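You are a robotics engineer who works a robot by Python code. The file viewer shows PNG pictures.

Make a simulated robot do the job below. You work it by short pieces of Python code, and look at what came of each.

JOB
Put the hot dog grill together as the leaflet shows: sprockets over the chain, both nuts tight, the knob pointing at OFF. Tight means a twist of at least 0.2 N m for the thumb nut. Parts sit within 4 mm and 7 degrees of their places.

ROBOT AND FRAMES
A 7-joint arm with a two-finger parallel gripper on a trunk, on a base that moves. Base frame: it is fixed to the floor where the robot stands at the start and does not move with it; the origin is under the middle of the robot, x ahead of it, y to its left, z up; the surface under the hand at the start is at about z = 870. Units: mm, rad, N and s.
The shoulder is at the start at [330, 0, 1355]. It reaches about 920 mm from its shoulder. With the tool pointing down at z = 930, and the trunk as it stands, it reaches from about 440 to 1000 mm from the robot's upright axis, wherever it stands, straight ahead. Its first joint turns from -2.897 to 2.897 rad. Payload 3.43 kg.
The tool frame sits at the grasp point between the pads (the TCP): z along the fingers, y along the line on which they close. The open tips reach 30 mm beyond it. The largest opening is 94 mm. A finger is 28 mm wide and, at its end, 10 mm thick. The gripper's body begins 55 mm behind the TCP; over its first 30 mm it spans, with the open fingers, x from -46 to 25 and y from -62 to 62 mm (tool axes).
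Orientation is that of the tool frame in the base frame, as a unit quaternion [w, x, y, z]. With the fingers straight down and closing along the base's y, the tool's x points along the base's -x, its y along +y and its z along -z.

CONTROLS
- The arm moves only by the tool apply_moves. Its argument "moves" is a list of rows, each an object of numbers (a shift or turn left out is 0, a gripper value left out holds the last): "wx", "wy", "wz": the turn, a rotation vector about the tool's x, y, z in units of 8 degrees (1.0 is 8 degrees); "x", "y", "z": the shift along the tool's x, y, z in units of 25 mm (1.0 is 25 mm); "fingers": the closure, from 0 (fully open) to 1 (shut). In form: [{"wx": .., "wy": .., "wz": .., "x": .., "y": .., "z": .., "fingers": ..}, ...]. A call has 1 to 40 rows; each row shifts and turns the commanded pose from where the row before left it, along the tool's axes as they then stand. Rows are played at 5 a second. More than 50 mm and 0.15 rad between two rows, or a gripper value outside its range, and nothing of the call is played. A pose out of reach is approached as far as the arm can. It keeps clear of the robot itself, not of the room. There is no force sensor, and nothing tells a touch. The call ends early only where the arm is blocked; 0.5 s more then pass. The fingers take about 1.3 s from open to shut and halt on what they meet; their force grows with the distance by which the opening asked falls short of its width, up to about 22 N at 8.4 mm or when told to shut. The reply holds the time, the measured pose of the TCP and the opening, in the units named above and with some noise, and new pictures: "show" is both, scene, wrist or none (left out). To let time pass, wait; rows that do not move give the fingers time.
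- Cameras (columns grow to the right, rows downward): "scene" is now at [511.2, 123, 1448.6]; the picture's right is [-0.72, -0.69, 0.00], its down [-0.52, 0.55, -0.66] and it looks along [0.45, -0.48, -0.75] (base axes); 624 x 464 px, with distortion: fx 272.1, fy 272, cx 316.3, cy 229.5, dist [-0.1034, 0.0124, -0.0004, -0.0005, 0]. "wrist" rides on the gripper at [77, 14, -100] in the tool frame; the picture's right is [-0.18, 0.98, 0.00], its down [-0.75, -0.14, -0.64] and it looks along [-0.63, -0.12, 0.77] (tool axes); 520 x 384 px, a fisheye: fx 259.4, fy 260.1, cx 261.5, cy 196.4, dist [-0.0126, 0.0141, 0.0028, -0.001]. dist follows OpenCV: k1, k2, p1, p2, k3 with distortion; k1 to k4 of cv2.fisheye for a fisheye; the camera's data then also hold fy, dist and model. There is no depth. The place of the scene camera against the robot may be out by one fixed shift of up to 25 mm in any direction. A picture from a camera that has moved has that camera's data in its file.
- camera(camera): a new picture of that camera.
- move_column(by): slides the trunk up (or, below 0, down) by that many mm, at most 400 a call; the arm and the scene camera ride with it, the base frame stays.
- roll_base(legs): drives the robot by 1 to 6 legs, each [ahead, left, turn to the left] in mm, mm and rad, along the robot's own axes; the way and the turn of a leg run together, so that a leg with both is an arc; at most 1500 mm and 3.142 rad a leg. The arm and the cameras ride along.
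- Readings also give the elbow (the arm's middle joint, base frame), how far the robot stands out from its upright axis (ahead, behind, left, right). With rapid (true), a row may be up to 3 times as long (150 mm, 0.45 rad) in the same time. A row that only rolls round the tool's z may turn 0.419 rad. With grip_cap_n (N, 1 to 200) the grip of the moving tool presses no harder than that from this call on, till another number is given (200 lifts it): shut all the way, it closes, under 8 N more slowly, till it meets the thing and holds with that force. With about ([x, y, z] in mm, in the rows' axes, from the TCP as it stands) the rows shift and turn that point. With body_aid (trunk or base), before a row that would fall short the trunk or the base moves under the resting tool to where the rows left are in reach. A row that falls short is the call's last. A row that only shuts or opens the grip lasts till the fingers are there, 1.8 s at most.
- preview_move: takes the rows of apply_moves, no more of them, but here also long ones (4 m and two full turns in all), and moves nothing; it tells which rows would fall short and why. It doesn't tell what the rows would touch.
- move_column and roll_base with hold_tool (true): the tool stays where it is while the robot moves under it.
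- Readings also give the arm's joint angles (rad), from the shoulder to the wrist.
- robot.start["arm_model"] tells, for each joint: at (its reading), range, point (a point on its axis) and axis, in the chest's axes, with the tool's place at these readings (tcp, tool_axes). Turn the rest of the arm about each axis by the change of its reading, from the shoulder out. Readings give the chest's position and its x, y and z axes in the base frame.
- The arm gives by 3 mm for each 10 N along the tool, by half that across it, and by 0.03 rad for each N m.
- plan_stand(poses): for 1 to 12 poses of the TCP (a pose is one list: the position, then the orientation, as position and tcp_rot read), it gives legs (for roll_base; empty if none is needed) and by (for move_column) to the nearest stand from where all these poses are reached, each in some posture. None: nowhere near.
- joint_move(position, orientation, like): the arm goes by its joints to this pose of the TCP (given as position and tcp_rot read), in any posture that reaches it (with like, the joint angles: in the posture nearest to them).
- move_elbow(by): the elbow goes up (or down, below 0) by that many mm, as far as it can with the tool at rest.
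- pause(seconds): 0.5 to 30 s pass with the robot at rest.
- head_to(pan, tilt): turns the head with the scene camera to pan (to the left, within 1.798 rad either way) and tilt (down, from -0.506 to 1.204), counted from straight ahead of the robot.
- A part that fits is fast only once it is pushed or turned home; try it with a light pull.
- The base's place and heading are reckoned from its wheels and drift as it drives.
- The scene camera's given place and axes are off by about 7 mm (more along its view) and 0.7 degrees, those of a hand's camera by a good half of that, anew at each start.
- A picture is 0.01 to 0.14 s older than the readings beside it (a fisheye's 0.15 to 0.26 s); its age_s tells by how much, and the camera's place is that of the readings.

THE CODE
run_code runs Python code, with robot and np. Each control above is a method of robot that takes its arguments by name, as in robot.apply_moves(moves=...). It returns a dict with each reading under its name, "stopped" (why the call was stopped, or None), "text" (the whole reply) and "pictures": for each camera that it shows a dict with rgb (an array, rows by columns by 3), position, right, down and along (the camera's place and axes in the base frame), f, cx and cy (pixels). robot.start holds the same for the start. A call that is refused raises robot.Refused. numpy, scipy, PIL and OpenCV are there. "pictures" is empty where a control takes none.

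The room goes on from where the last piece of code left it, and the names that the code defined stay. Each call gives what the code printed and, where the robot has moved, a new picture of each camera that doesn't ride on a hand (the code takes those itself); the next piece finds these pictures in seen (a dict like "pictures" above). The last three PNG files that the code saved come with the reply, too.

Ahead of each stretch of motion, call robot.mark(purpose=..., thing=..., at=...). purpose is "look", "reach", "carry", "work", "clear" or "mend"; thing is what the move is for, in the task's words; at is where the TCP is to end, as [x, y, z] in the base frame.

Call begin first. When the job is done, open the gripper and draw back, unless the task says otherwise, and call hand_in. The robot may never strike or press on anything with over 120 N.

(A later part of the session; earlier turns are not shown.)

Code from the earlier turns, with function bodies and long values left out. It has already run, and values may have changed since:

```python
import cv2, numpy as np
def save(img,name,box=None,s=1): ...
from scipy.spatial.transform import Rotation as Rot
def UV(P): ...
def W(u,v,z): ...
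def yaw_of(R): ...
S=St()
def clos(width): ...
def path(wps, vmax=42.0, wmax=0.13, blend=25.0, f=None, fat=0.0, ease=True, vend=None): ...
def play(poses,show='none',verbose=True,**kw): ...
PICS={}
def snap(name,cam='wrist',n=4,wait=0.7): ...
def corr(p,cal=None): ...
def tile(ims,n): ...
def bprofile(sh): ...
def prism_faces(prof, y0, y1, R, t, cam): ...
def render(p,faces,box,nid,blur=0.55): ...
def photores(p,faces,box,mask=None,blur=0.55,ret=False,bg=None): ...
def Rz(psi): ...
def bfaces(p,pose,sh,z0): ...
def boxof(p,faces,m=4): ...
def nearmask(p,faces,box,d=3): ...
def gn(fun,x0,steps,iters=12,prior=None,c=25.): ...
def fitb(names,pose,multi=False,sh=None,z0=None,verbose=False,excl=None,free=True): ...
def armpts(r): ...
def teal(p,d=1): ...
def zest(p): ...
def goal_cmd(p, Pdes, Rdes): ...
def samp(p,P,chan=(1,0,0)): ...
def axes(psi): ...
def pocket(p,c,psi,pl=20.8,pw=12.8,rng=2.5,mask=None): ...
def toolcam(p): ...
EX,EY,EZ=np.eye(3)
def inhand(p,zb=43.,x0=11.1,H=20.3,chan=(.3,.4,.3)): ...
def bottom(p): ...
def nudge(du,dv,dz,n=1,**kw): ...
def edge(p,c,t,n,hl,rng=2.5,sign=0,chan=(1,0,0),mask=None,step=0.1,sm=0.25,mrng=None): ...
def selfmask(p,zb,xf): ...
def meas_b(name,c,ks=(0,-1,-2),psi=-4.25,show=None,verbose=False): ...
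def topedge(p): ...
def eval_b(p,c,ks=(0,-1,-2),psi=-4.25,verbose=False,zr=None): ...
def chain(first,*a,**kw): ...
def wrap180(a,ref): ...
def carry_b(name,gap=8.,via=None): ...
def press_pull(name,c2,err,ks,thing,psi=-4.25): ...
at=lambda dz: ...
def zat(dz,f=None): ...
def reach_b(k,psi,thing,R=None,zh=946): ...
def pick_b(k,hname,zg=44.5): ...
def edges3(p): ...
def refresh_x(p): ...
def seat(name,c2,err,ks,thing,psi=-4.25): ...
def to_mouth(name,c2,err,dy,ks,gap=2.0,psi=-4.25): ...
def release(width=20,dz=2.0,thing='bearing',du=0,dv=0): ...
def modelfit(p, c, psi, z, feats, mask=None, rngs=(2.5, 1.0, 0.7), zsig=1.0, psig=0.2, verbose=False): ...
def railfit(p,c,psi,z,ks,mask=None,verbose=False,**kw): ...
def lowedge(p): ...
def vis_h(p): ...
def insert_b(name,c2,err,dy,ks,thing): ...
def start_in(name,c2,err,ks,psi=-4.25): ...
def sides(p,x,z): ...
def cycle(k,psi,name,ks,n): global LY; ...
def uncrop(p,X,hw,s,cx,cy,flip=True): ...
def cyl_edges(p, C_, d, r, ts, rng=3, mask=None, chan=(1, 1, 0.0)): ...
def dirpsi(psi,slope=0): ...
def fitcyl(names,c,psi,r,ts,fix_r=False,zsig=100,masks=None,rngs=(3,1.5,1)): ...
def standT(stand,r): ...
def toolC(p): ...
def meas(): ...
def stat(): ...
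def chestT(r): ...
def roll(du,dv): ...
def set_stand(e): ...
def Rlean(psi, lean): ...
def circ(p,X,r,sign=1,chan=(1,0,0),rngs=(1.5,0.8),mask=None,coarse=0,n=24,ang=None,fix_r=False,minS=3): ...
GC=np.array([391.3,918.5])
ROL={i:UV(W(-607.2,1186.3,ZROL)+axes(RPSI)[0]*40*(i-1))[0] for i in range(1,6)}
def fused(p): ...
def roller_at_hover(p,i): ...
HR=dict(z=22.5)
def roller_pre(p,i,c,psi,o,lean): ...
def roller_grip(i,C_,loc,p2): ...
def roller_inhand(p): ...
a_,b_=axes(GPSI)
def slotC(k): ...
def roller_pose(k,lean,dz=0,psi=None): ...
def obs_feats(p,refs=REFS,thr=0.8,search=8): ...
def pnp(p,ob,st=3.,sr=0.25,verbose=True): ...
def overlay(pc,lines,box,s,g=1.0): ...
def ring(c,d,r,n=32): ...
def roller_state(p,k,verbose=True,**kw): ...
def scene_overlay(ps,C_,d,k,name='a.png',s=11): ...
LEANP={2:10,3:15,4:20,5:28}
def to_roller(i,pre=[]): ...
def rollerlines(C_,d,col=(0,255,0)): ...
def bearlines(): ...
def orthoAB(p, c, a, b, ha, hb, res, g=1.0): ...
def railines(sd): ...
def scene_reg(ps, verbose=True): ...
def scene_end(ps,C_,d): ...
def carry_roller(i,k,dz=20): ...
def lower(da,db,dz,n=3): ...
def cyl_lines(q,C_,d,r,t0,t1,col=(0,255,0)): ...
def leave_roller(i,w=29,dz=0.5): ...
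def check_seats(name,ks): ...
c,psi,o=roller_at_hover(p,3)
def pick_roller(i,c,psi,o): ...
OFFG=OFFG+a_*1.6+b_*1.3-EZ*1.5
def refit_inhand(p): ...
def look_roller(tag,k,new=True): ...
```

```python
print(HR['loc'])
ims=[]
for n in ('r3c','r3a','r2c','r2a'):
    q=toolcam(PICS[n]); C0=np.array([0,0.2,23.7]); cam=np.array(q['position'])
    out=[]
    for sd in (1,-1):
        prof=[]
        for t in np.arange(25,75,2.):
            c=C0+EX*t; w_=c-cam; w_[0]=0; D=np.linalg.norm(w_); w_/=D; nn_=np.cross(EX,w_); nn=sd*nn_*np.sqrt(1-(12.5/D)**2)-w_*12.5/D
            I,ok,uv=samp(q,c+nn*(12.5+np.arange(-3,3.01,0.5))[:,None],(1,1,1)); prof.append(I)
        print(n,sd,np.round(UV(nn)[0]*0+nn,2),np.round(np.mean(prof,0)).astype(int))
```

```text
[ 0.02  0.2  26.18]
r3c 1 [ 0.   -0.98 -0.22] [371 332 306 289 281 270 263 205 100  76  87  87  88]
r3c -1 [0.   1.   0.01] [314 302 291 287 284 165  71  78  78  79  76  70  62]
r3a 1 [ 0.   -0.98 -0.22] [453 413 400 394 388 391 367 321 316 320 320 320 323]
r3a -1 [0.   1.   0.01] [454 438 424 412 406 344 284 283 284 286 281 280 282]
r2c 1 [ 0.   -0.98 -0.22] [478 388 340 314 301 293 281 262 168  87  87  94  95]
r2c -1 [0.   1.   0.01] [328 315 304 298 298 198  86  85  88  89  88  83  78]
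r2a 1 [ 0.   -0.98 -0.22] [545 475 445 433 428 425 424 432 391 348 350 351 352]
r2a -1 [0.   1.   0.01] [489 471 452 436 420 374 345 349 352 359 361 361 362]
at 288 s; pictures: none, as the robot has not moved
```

```python
HR['loc'][1]=-0.4
def refit_inhand(p):
    q=toolcam(p); e=cyl_edges(q,HR['loc']*[0,1,1],EX,12.5,np.arange(22,80,8),2.0,None,(1,1,1))
    a=[o for t,sd,o,nn in e if sd==1]
    if len(a)<4: return
    m=np.median(a)-0.1
    if abs(m)>0.25: HR['loc'][2]-=m/0.22; print('slipped, loc',HR['loc'])
lower(-0.6,1.7,6,3); C_,d,rel,sb=look_roller('r3b',3)
```

```text
t288.6 meas [ 390.91  915.46 1024.6 ] yaw -94.04 tilt -0.28 9.75 meas-cmd [-2.04  0.93  4.38] dyaw 0.19 grip 24.4 elbow [ 117.92  704.32 1273.3 ] chest z 1359.7 q [-1.71, 1.32, 1.48, 0.62, -1.51, -1.35, 2.75]
in hand (16, array([ 0.2, -0. ,  0.1,  0. ,  0. ,  0.1,  0. ,  0. ,  0.1,  0.1,  0.1,  0.1,  0.1,  0.1,  0.1,  0.1]))
rel slot a,b,z [ 0.44 -2.56  9.61] +u end a -0.90 z 0.43 n 7
end [1.69 1.51 1.65 2.2  1.14] db -1.07 scene b 0.16
at 289 s; pictures: scene, a.png, b.png
```

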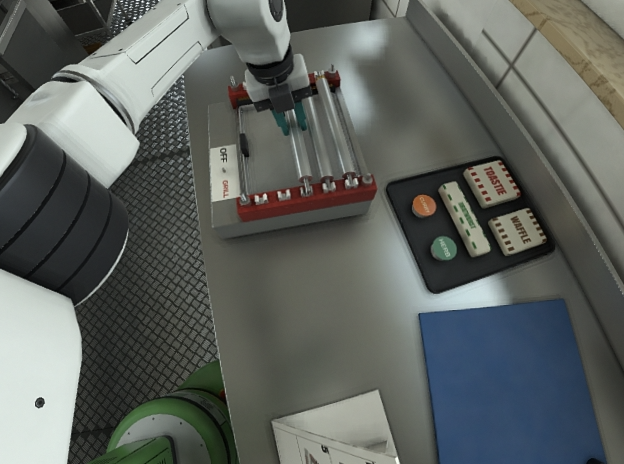

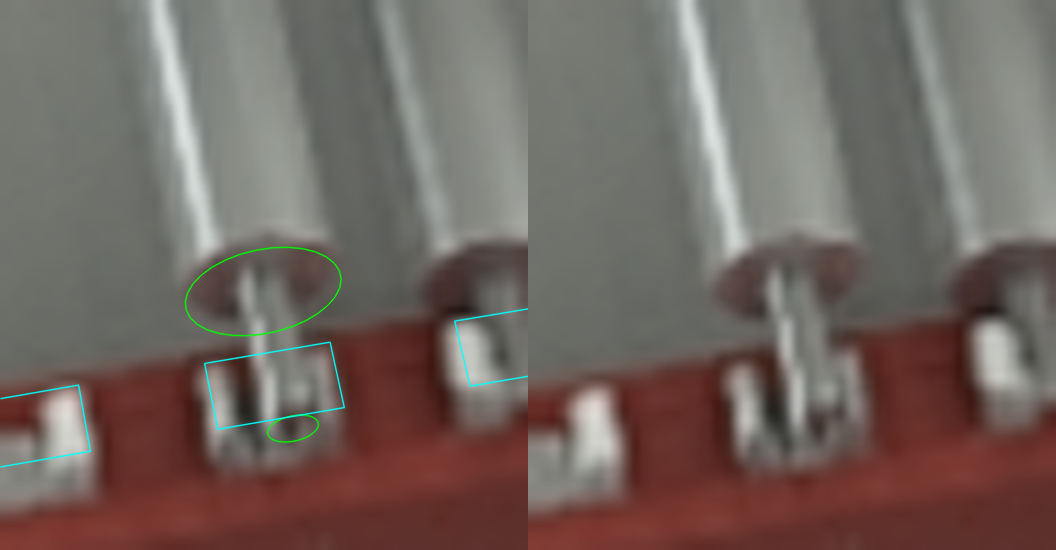

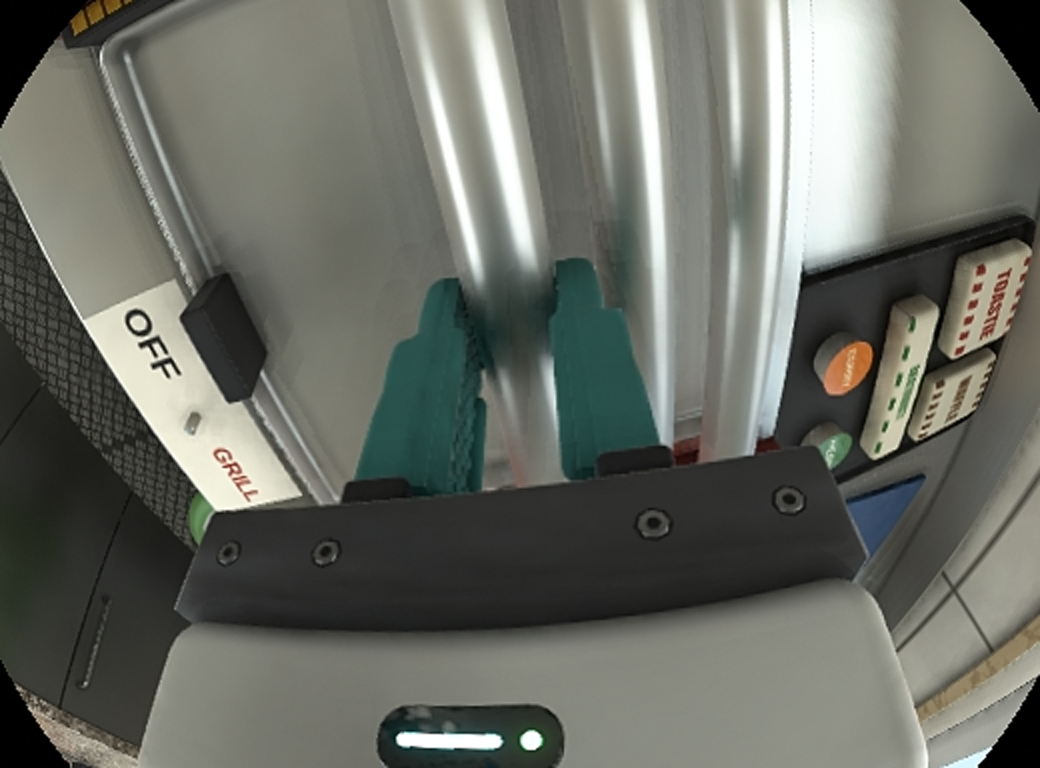

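```python
lower(-0.4,-0.6,9.8,4); C_,d,rel,sb=look_roller('r3i',3)
```

```text
t289.6 meas [ 391.67  912.88 1013.3 ] yaw -94.18 tilt -0.38 9.69 meas-cmd [-0.71 -1.2   2.88] dyaw 0.05 grip 24.4 elbow [ 114.03  704.53 1265.9 ] chest z 1359.7 q [-1.7, 1.31, 1.48, 0.6, -1.51, -1.34, 2.77]
in hand (16, array([0.1, 0.1, 0.1, 0.1, 0. , 0.1, 0. , 0.1, 0.1, 0.1, 0.1, 0.1, 0.1, 0.1, 0.1, 0.1]))
rel slot a,b,z [ 0.13 -2.47  0.05] +u end a -0.38 z 0.62 n 7
end [2.89 2.5  2.62 0.97 1.17] db -1.10 scene b 1.13
at 290 s; pictures: scene, a.png, b.png
```

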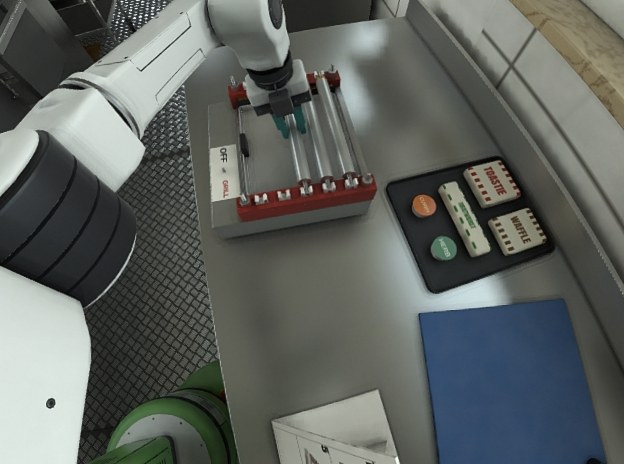

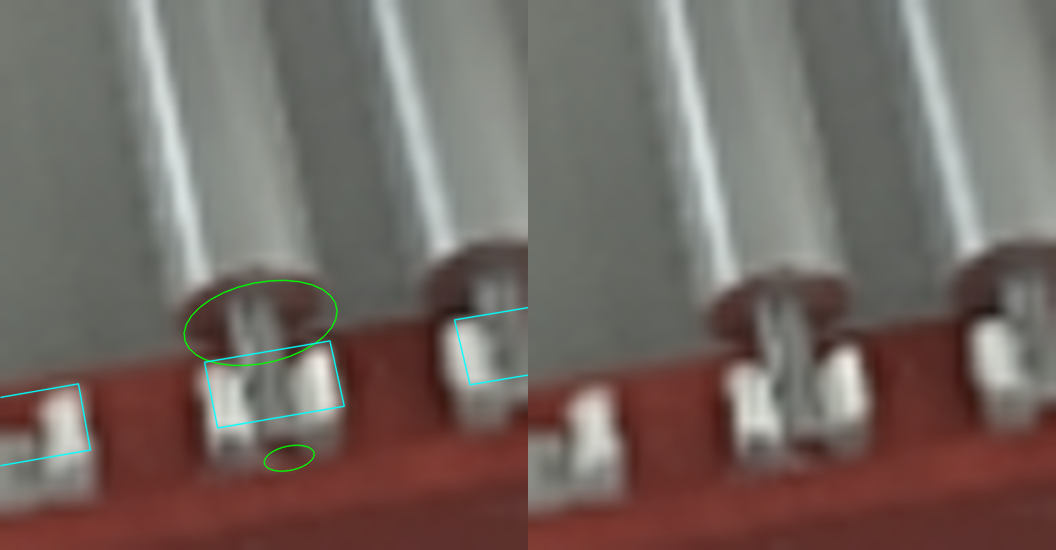

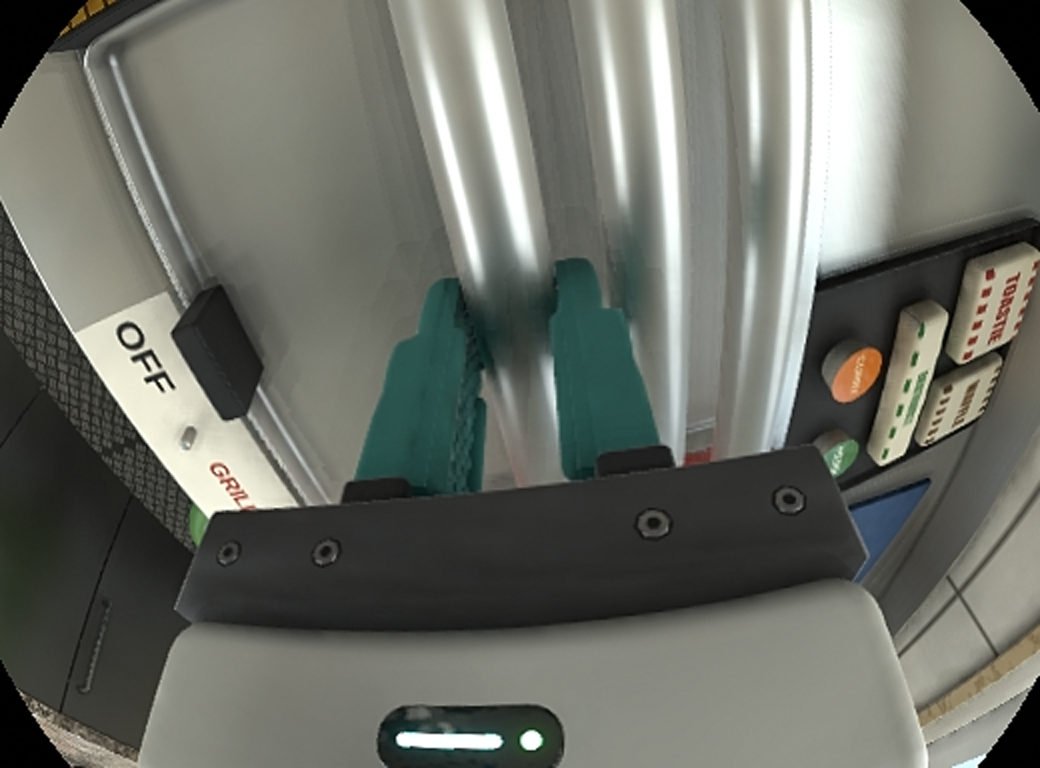

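```python
pre=leave_roller(3)
p=to_roller(4,pre); c,psi,o=roller_at_hover(p,4); print(ROL[4]); save(p['rgb'],'b.png',s=2)
check_seats('s22',(5,4,3))
```

```text
every row is in reach
t297.3 meas [-607.21 1263.51 1012.  ] yaw -87.00 tilt 1.50 19.39 meas-cmd [-4.05  0.07 -3.16] dyaw 0.00 grip 44.1 elbow [-306.84 1066.08 1249.8 ] chest z 1356.8 q [0.08, 1.25, 1.41, 1.04, -0.9, -1.41, 0.39]
roller [-601.   1304.67  897.7 ] psi 3.06 26 0.11 end [-3.96 -3.25 -4.18 -4.17]
[-600.92 1306.14  897.7 ]
5 b -0.27
4 b -1.08
3 b 0.00
at 297 s; pictures: scene, b.png, a.png
```

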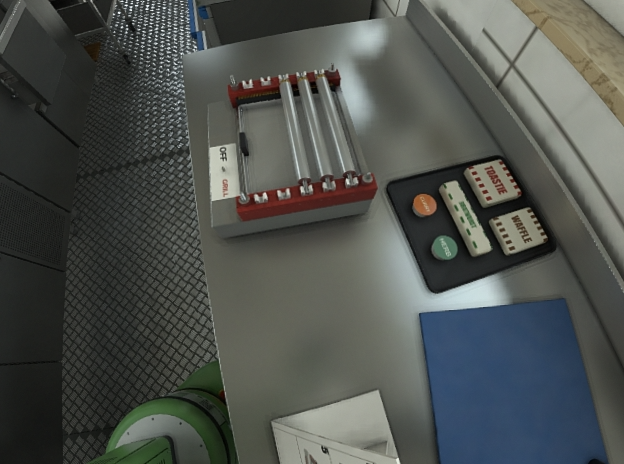

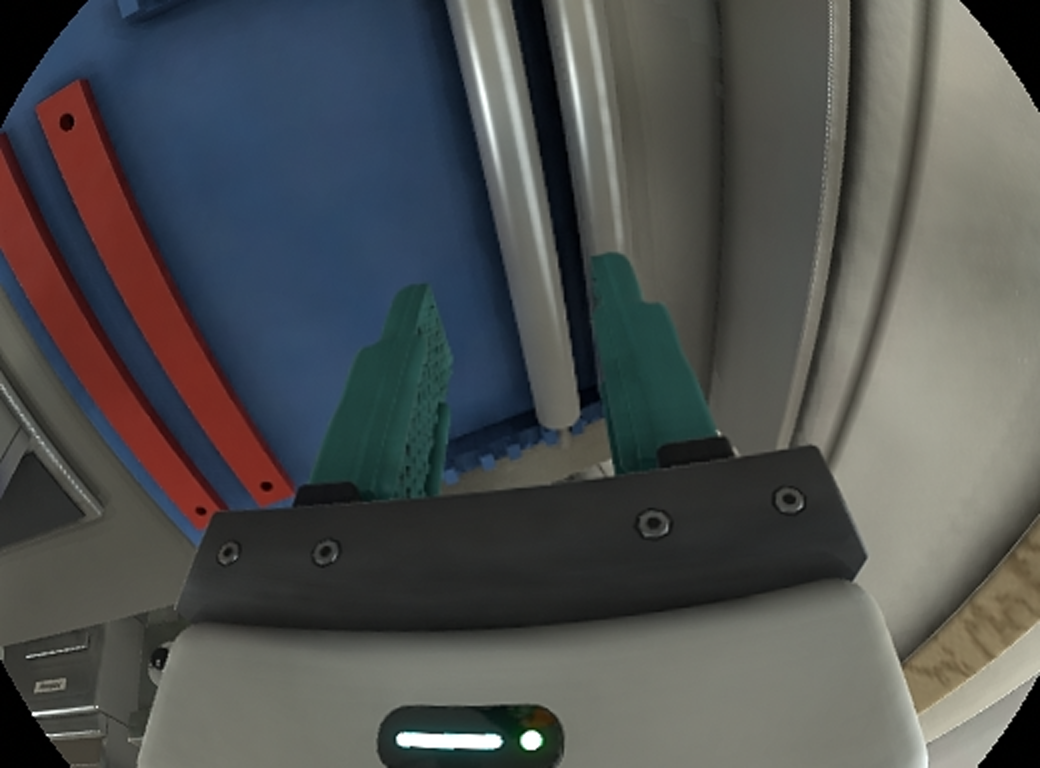

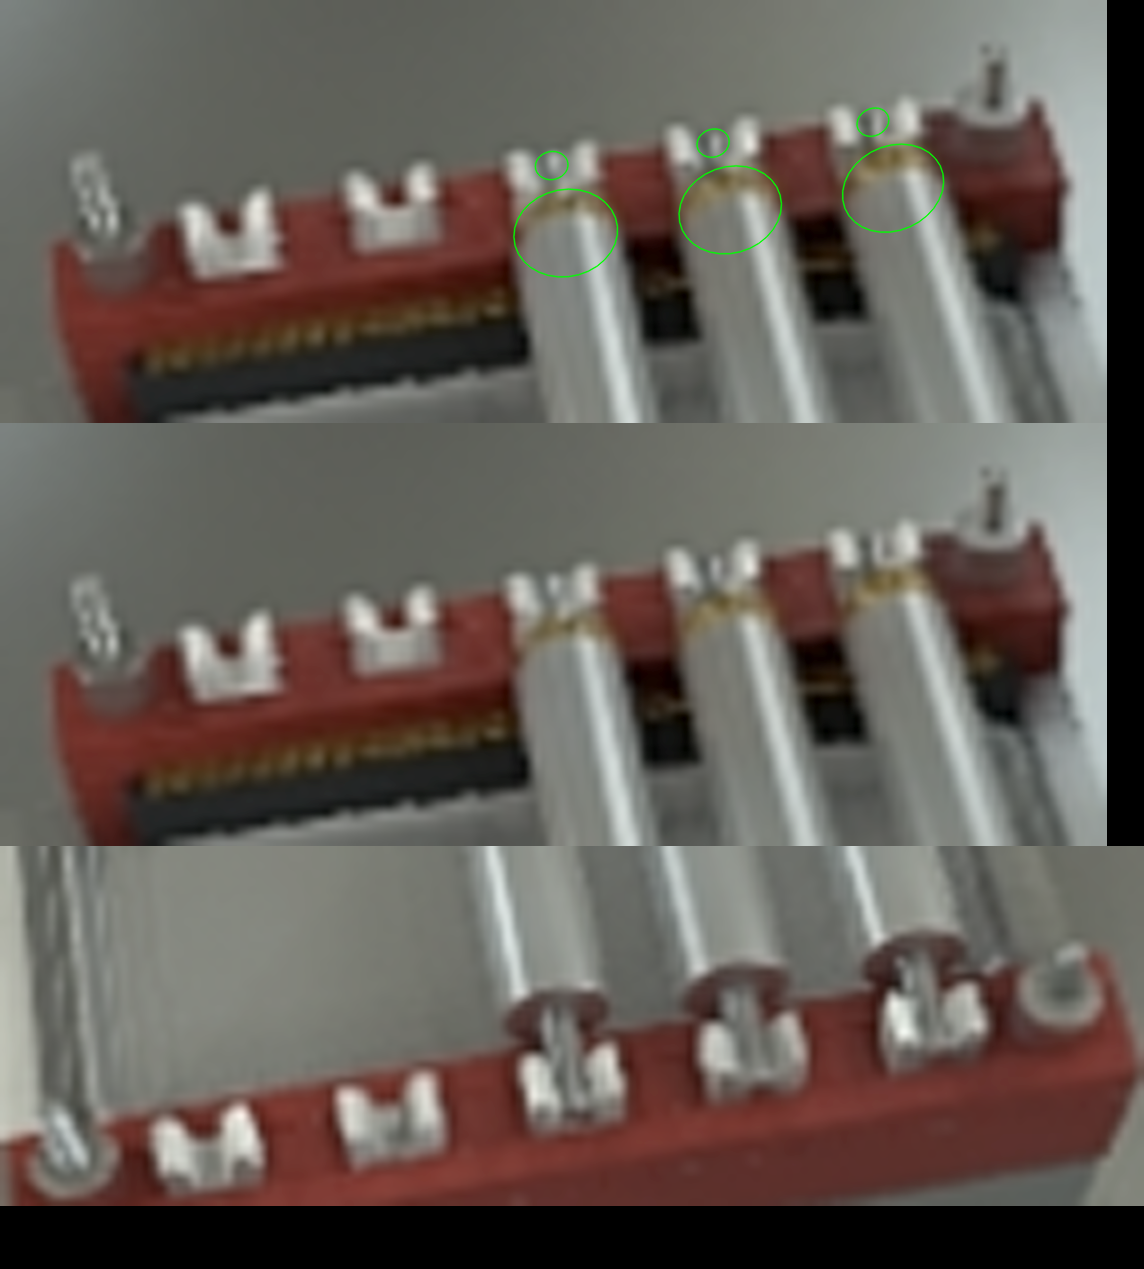

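```python
def roller_y(p,z,ts=np.arange(25,75,5.),rng=6):
    q=toolcam(p); cam=np.array(q['position']); ys=np.arange(-rng,rng+.01,0.2); sc=[]
    for y in ys:
        pts=[]
        for t in ts:
            c=np.array([t,y,z]); w_=c-cam; w_[0]=0; D=np.linalg.norm(w_); w_/=D; n_=np.cross(EX,w_)
            for sd in (1,-1):
                nn=sd*n_*np.sqrt(1-(12.5/D)**2)-w_*12.5/D; pts+=[c+nn*11.9,c+nn*13.1]
        I,ok,uv=samp(q,np.array(pts),(1,1,0)); I=np.log(I.reshape(-1,2,2)+10); g=(I[...,0]-I[...,1]).mean(0); sc.append(min(g)+0.3*max(g))
    j=int(np.argmax(sc)); return ys[j],sc[j]
print([roller_y(PICS['r%dp'%i],55) for i in (1,2,3)],[roller_y(PICS['r%dc'%i],23.5) for i in (1,2,3)])
def roller_pre2(i,c,psi,o,w=29):
    p=PICS['r%dh'%i]; C_=W(*c)+dirpsi(psi)*(o+0.6); pt,Rt=toolC(p); Rd=Rlean(psi-90,LEANP[i])
    Rc=Rot.from_euler('z',np.radians(yaw_of(Rd)-yaw_of(Rt))).as_matrix()@S.R
    off=fused(p)[0]-S.p; off[:2]=(pt-S.p)[:2]
    play(path([(C_-Rc[:,2]*50-off,Rc)],vmax=25,vend=6,f=clos(w)))
    p2=snap('r%dp'%i); fz=toolC(p2)[1].T@(C_-fused(p2)[0]); y,s=roller_y(p2,fz[2]); print('fused',fz,'y',y,s); save(p2['rgb'],'b.png',s=2)
    return C_,np.array([fz[0],y+0.3,fz[2]]),p2
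C_,loc,p2=roller_pre2(4,c,psi,-2.5)
```

```text
[(np.float64(-2.1999999999999966), np.float32(1.8321712)), (np.float64(-0.399999999999995), np.float32(1.5972883)), (np.float64(0.6000000000000059), np.float32(1.6484547))] [(np.float64(-0.19999999999999485), np.float32(2.0405734)), (np.float64(-0.5999999999999952), np.float32(1.3833014)), (np.float64(-0.399999999999995), np.float32(1.6435755))]
t299.0 meas [-601.71 1287.93  944.8 ] yaw -87.10 tilt 1.16 19.46 meas-cmd [-1.42 -0.33 -2.79] dyaw -0.19 grip 29.4 elbow [-332.32 1054.33 1220.5 ] chest z 1356.8 q [0.15, 1.17, 1.39, 0.8, -0.85, -1.25, 0.5]
fused [-2.68 -0.4  49.95] y 1.2000000000000064 1.5024772
at 299 s; pictures: scene, b.png
```

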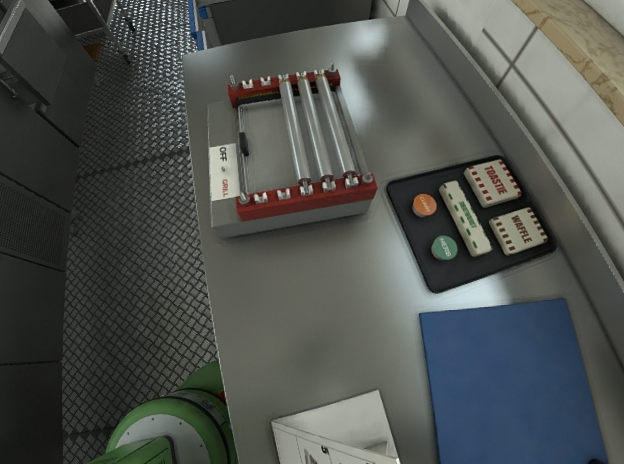

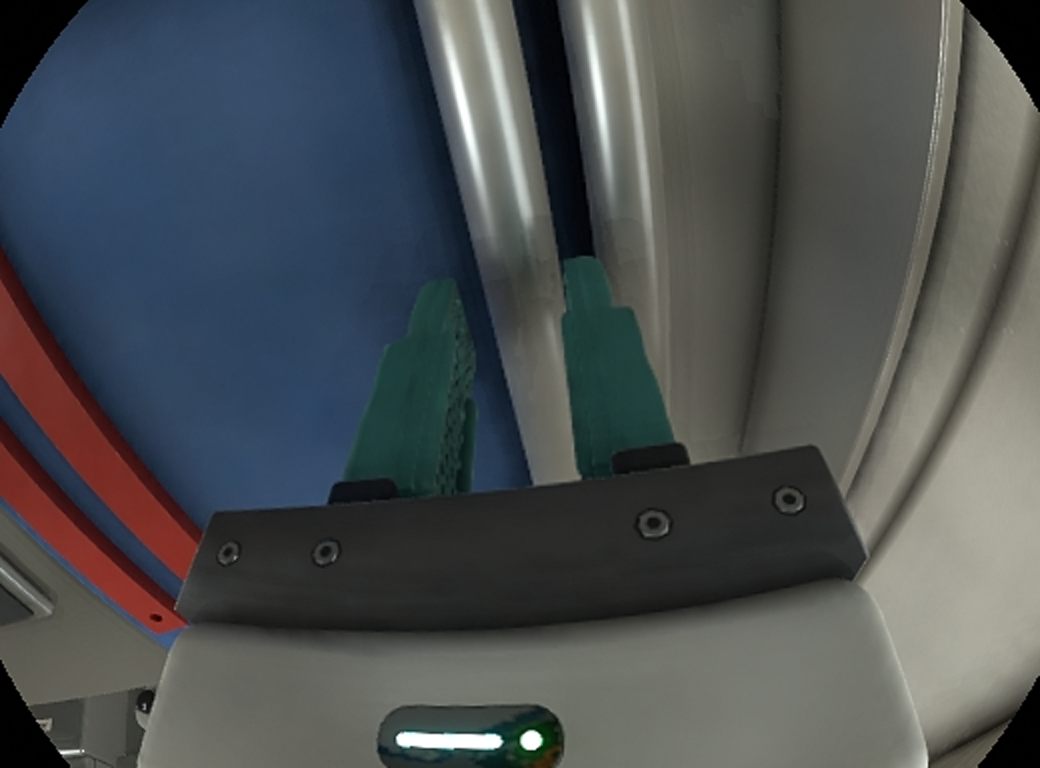

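```python
p=roller_grip(4,C_,loc,p2); HR['loc'][1]=-0.4; print(roller_inhand(p)); save(p['rgb'],'b.png',s=2)
```

```text
t300.2 meas [-602.72 1297.62  919.6 ] yaw -87.15 tilt 1.41 19.48 meas-cmd [-1.68 -1.59 -2.74] dyaw -0.24 grip 29.4 elbow [-350.64 1042.49 1214.8 ] chest z 1359.6 q [0.21, 1.16, 1.38, 0.64, -0.87, -1.16, 0.56]
t301.0 meas [-602.4  1297.36  919.6 ] yaw -87.12 tilt 1.26 19.52 meas-cmd [-1.37 -1.85 -2.74] dyaw -0.21 grip 24.2 elbow [-352.08 1043.18 1215.2 ] chest z 1359.6 q [0.21, 1.16, 1.38, 0.65, -0.87, -1.16, 0.56]
in hand [-1.43 -0.65 22.55] {'z': 22.5, 'loc': array([-1.38, -0.1 , 22.55]), 'dir': array([ 1.  , -0.  ,  0.01])}
(16, array([-0. ,  0.1, -0.1,  0.1, -0. ,  0.1, -0. ,  0. , -0.1,  0. , -0. , -0. , -0. , -0. , -0. , -0. ]))
at 301 s; pictures: scene, b.png
```

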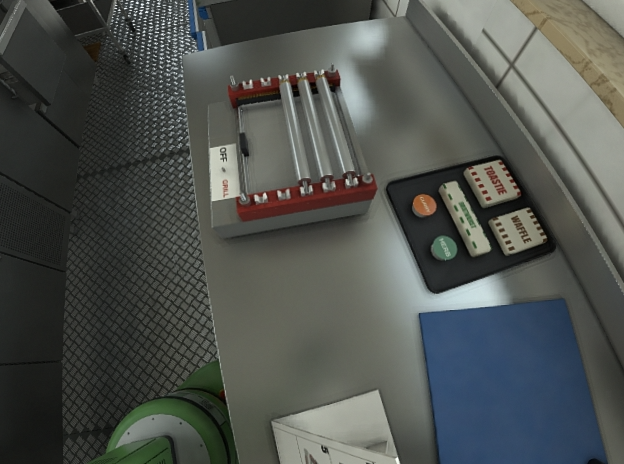

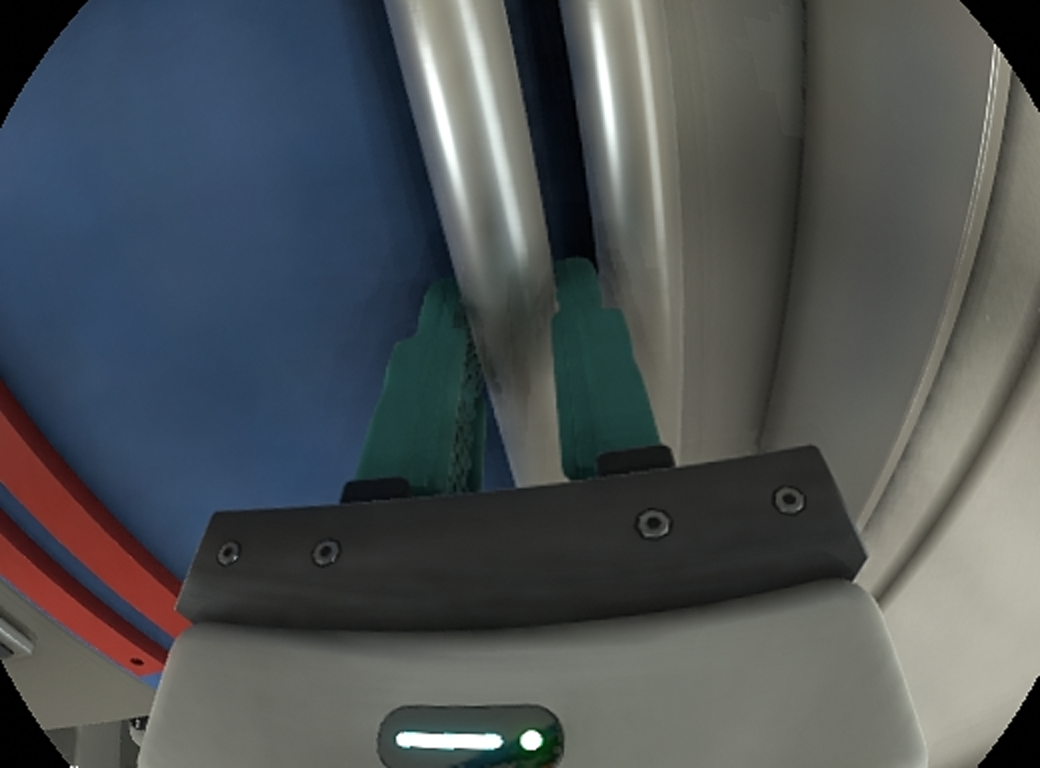

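```python
OFFG=OFFG+a_*0.6-b_*1.2
if carry_roller(4,2,dz=19): C_,d,rel,sb=look_roller('r4a',2)
```

```text
every row is in reach 35
t308.4 meas [ 395.09  876.76 1028.1 ] yaw -94.24 tilt -0.11 4.63 meas-cmd [-1.52 -0.69  1.7 ] dyaw -0.01 grip 24.2 elbow [ 117.61  688.39 1279.1 ] chest z 1357.3 q [-1.75, 1.34, 1.48, 0.65, -1.44, -1.41, 2.75]
in hand (16, array([-0. ,  0.1, -0.1,  0. , -0.1,  0. , -0. ,  0. , -0.1,  0. , -0. ,  0. , -0. , -0. , -0. ,  0. ]))
rel slot a,b,z [ 0.2  -2.95 18.19] +u end a 0.03 z 0.43 n 5
end [3.14 2.36 2.21 1.71 2.51] db -1.17 scene b 0.58
at 308 s; pictures: scene, a.png, b.png
```

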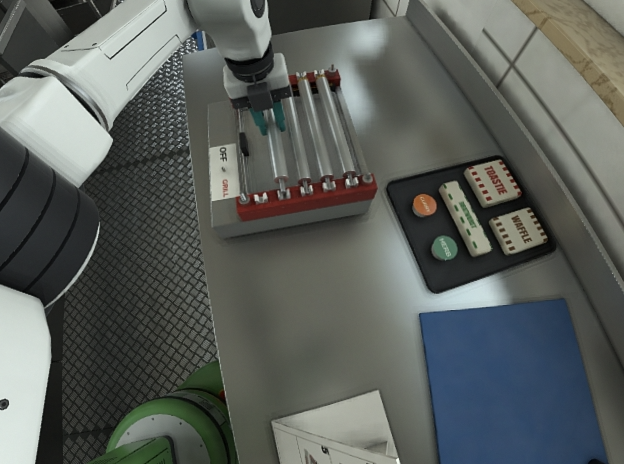

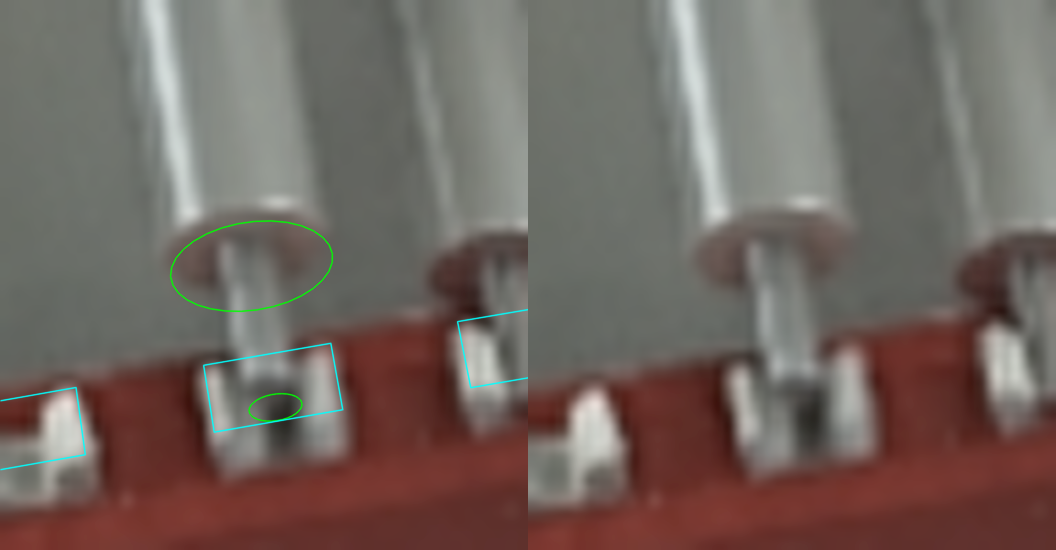

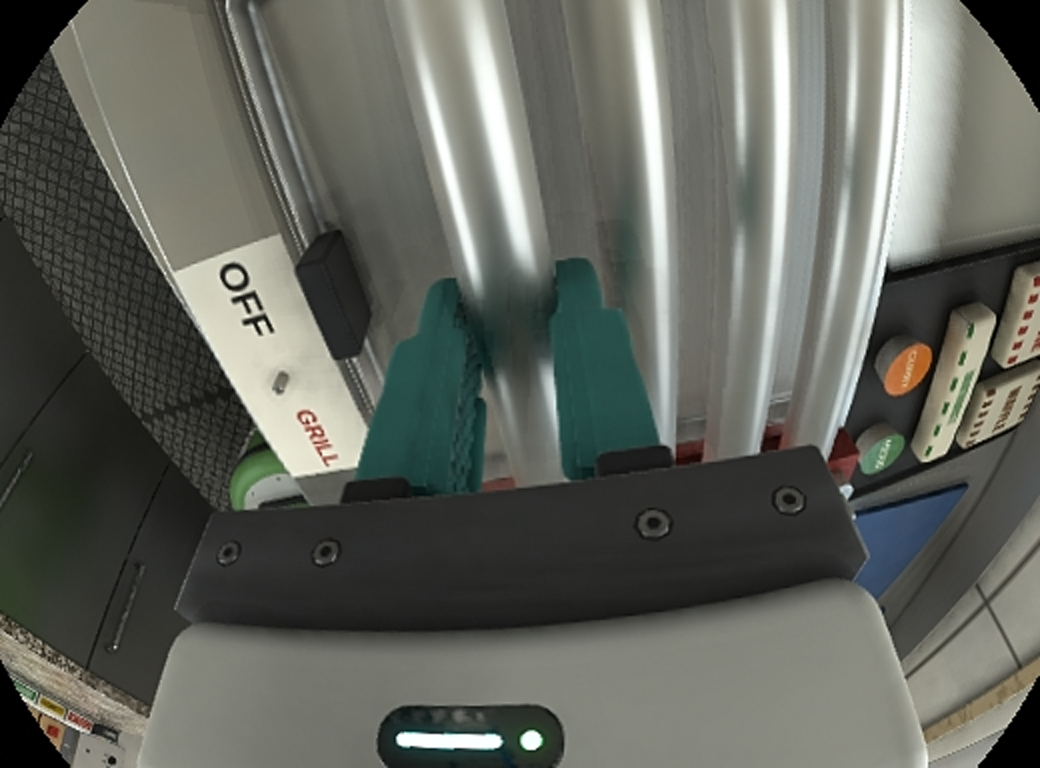

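```python
p0=S.p.copy(); dl=a_*0.2-b_*1.1
play([(p0+dl*t-EZ*z,S.R,None) for t,z in ((0.6,2.5),(1,6),(1,9.5),(1,13),(1,16),(1,18.3))]); C_,d,rel,sb=look_roller('r4i',2)
```

```text
t309.8 meas [ 394.69  876.61 1011.1 ] yaw -94.44 tilt -0.03 4.70 meas-cmd [-0.8  -0.95  3.  ] dyaw -0.21 grip 24.2 elbow [ 115.8   689.71 1271.5 ] chest z 1357.3 q [-1.74, 1.32, 1.48, 0.64, -1.43, -1.38, 2.77]
in hand (16, array([-0.1,  0.1, -0.1,  0.1, -0.1,  0.1, -0. ,  0. , -0.1,  0.1, -0.1,  0. , -0.1,  0. , -0.1,  0. ]))
rel slot a,b,z [ 0.19 -3.84  0.65] +u end a 0.32 z 0.82 n 6
end [3.51 3.25 2.72 2.09 2.84] db -1.14 scene b 0.14
at 310 s; pictures: scene, a.png, b.png
```

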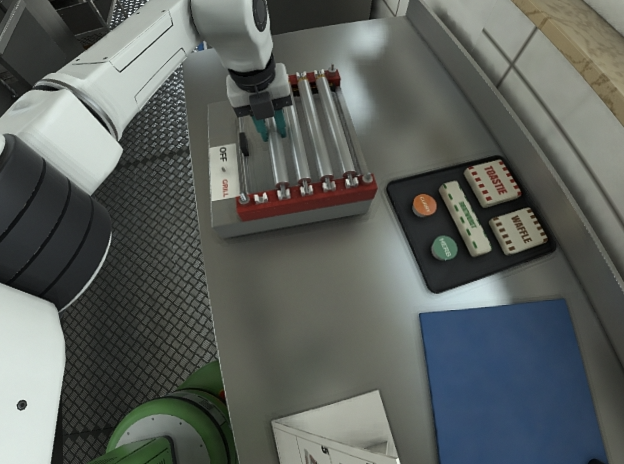

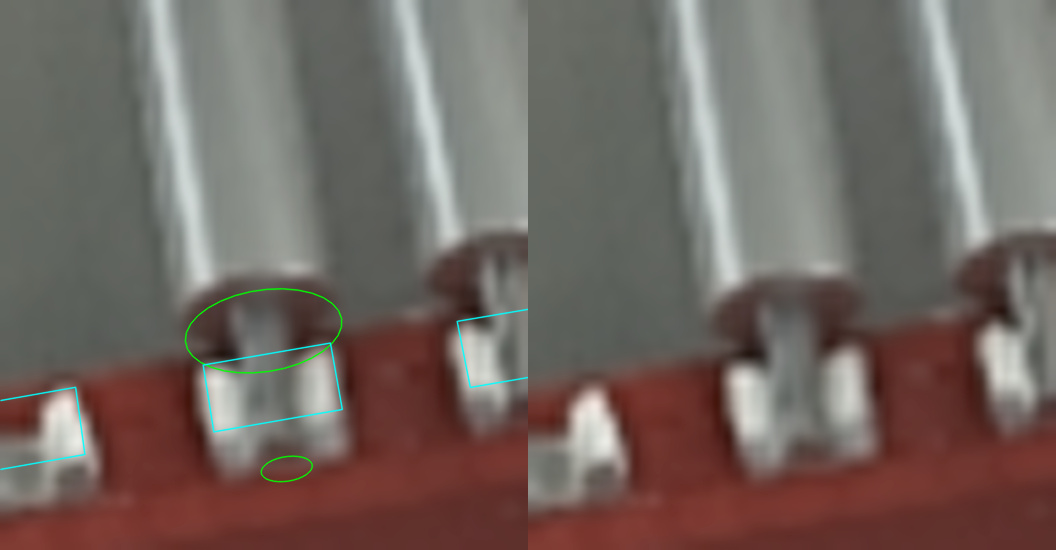

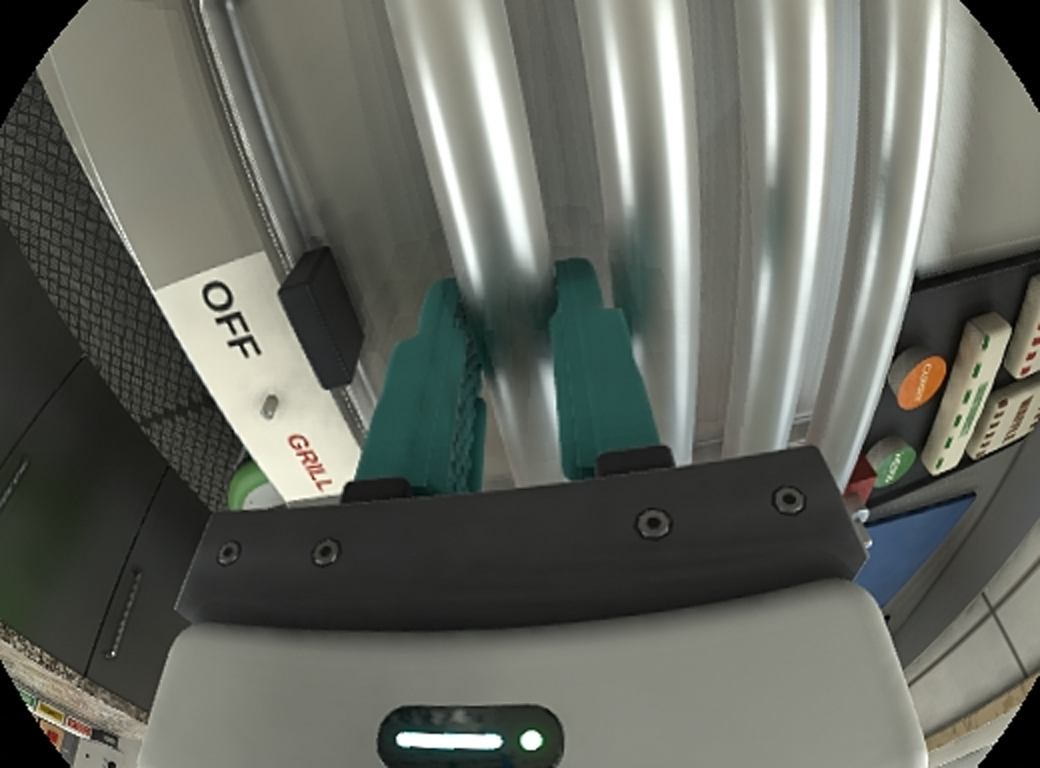

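```python
LEANP[5]=26; HR['z']=24.0
pre=leave_roller(4)
p=to_roller(5,pre); c,psi,o=roller_at_hover(p,5); print(ROL[5]); save(p['rgb'],'b.png',s=2)
check_seats('s23',(5,4,3,2))
ims=[]
for n in ('r1a','r2a','r3a','r4a','r4i','w12'):
    im=orthoAB(corr(PICS[n]),W(*GC,975)-a_*105,a_,b_,30,35,0.2,0.6); cv2.putText(im,n,(60,50),0,0.6,(0,255,0),1); ims.append(im)
save(tile(ims,3),'c.png')
```

```text
every row is in reach
t317.6 meas [-602.25 1290.97 1008.6 ] yaw -86.99 tilt 1.67 25.01 meas-cmd [-0.56 -0.39 -1.45] dyaw 0.01 grip 44.2 elbow [-308.55 1061.13 1235.8 ] chest z 1358.0 q [0.08, 1.21, 1.33, 1.02, -0.72, -1.38, 0.42]
roller [-598.78 1346.97  897.7 ] psi 3.07 26 0.11 end [-0.59 -1.07 -1.6  -0.71]
[-598.83 1346.08  897.7 ]
5 b -0.08
4 b -0.63
3 b 0.61
2 b -0.04
at 318 s; pictures: scene, b.png, a.png, c.png
```

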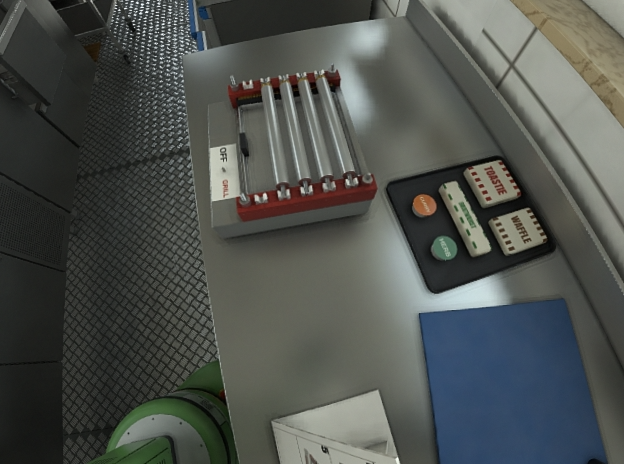

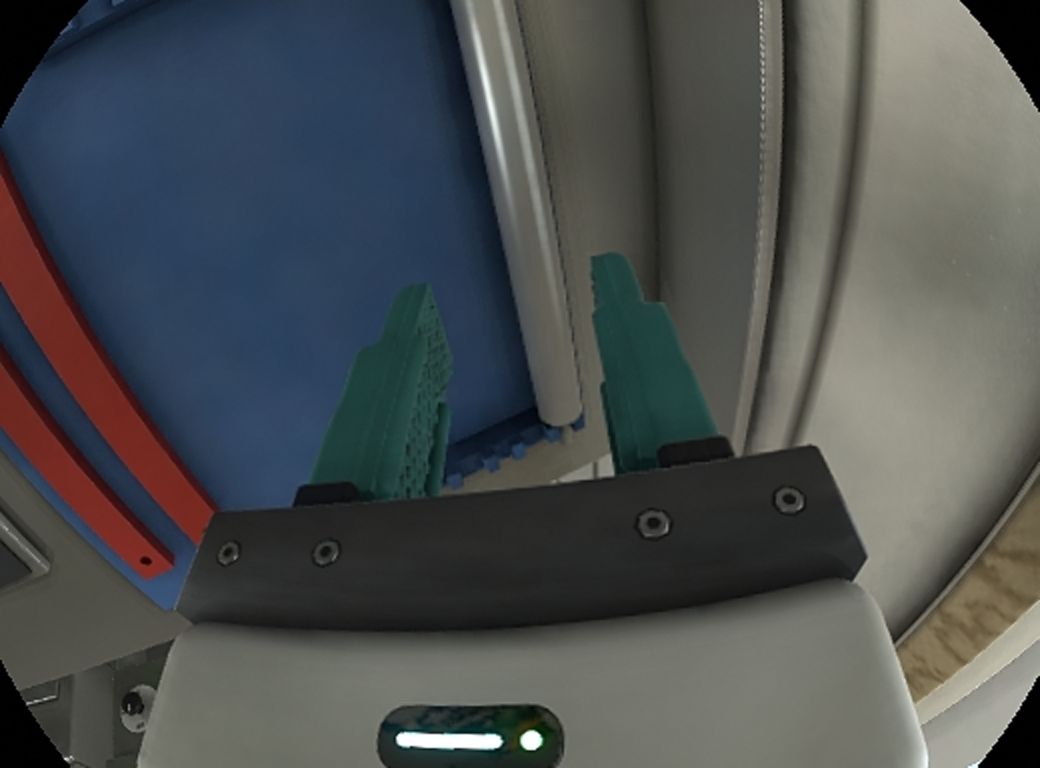

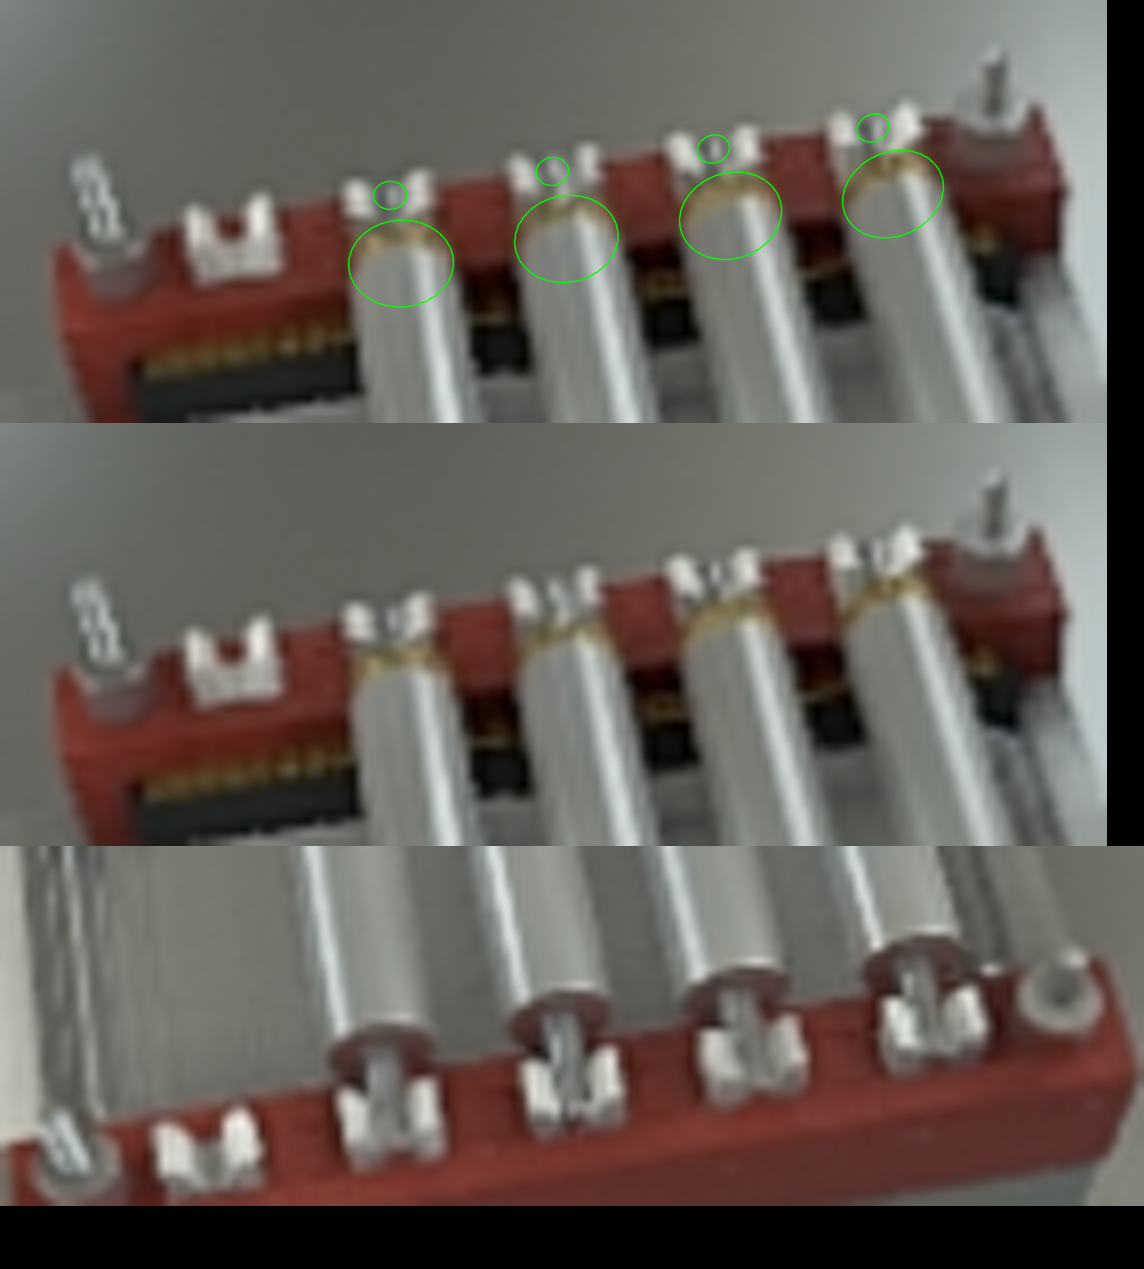

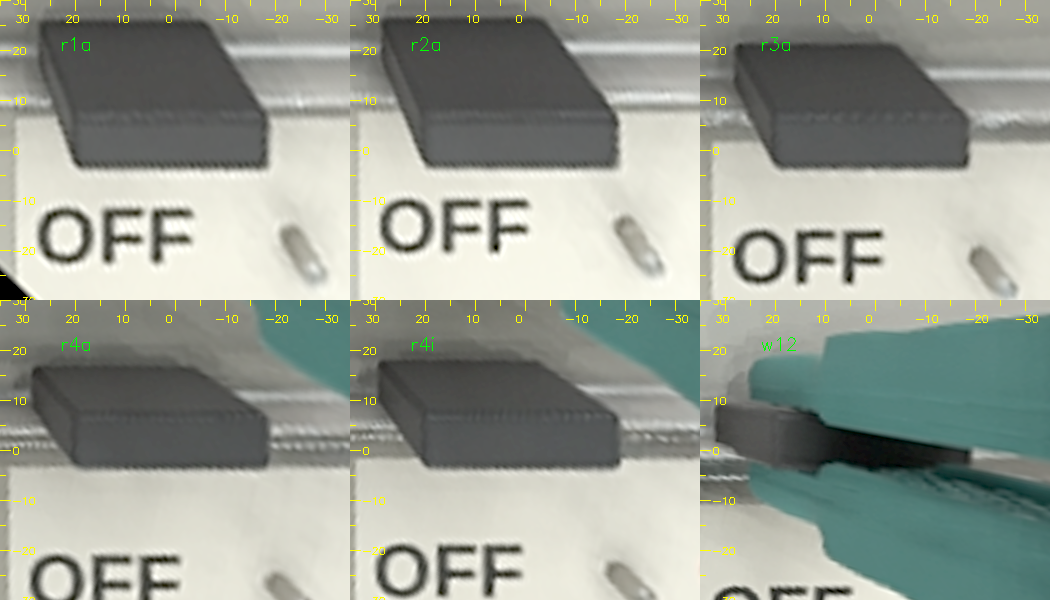

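```python
C_,loc,p2=roller_pre2(5,c,psi,-0.6,w=31)
print(loc)
```

```text
t319.1 meas [-599.49 1324.02  940.3 ] yaw -86.89 tilt 1.69 25.00 meas-cmd [ 0.02 -1.61 -3.35] dyaw 0.12 grip 31.2 elbow [-348.56 1046.6  1215.6 ] chest z 1357.9 q [0.2, 1.15, 1.27, 0.68, -0.69, -1.16, 0.56]
fused [-0.71  1.76 48.2 ] y 0.6000000000000059 1.1953402
[-0.71  0.9  48.2 ]
at 319 s; pictures: scene, b.png
```

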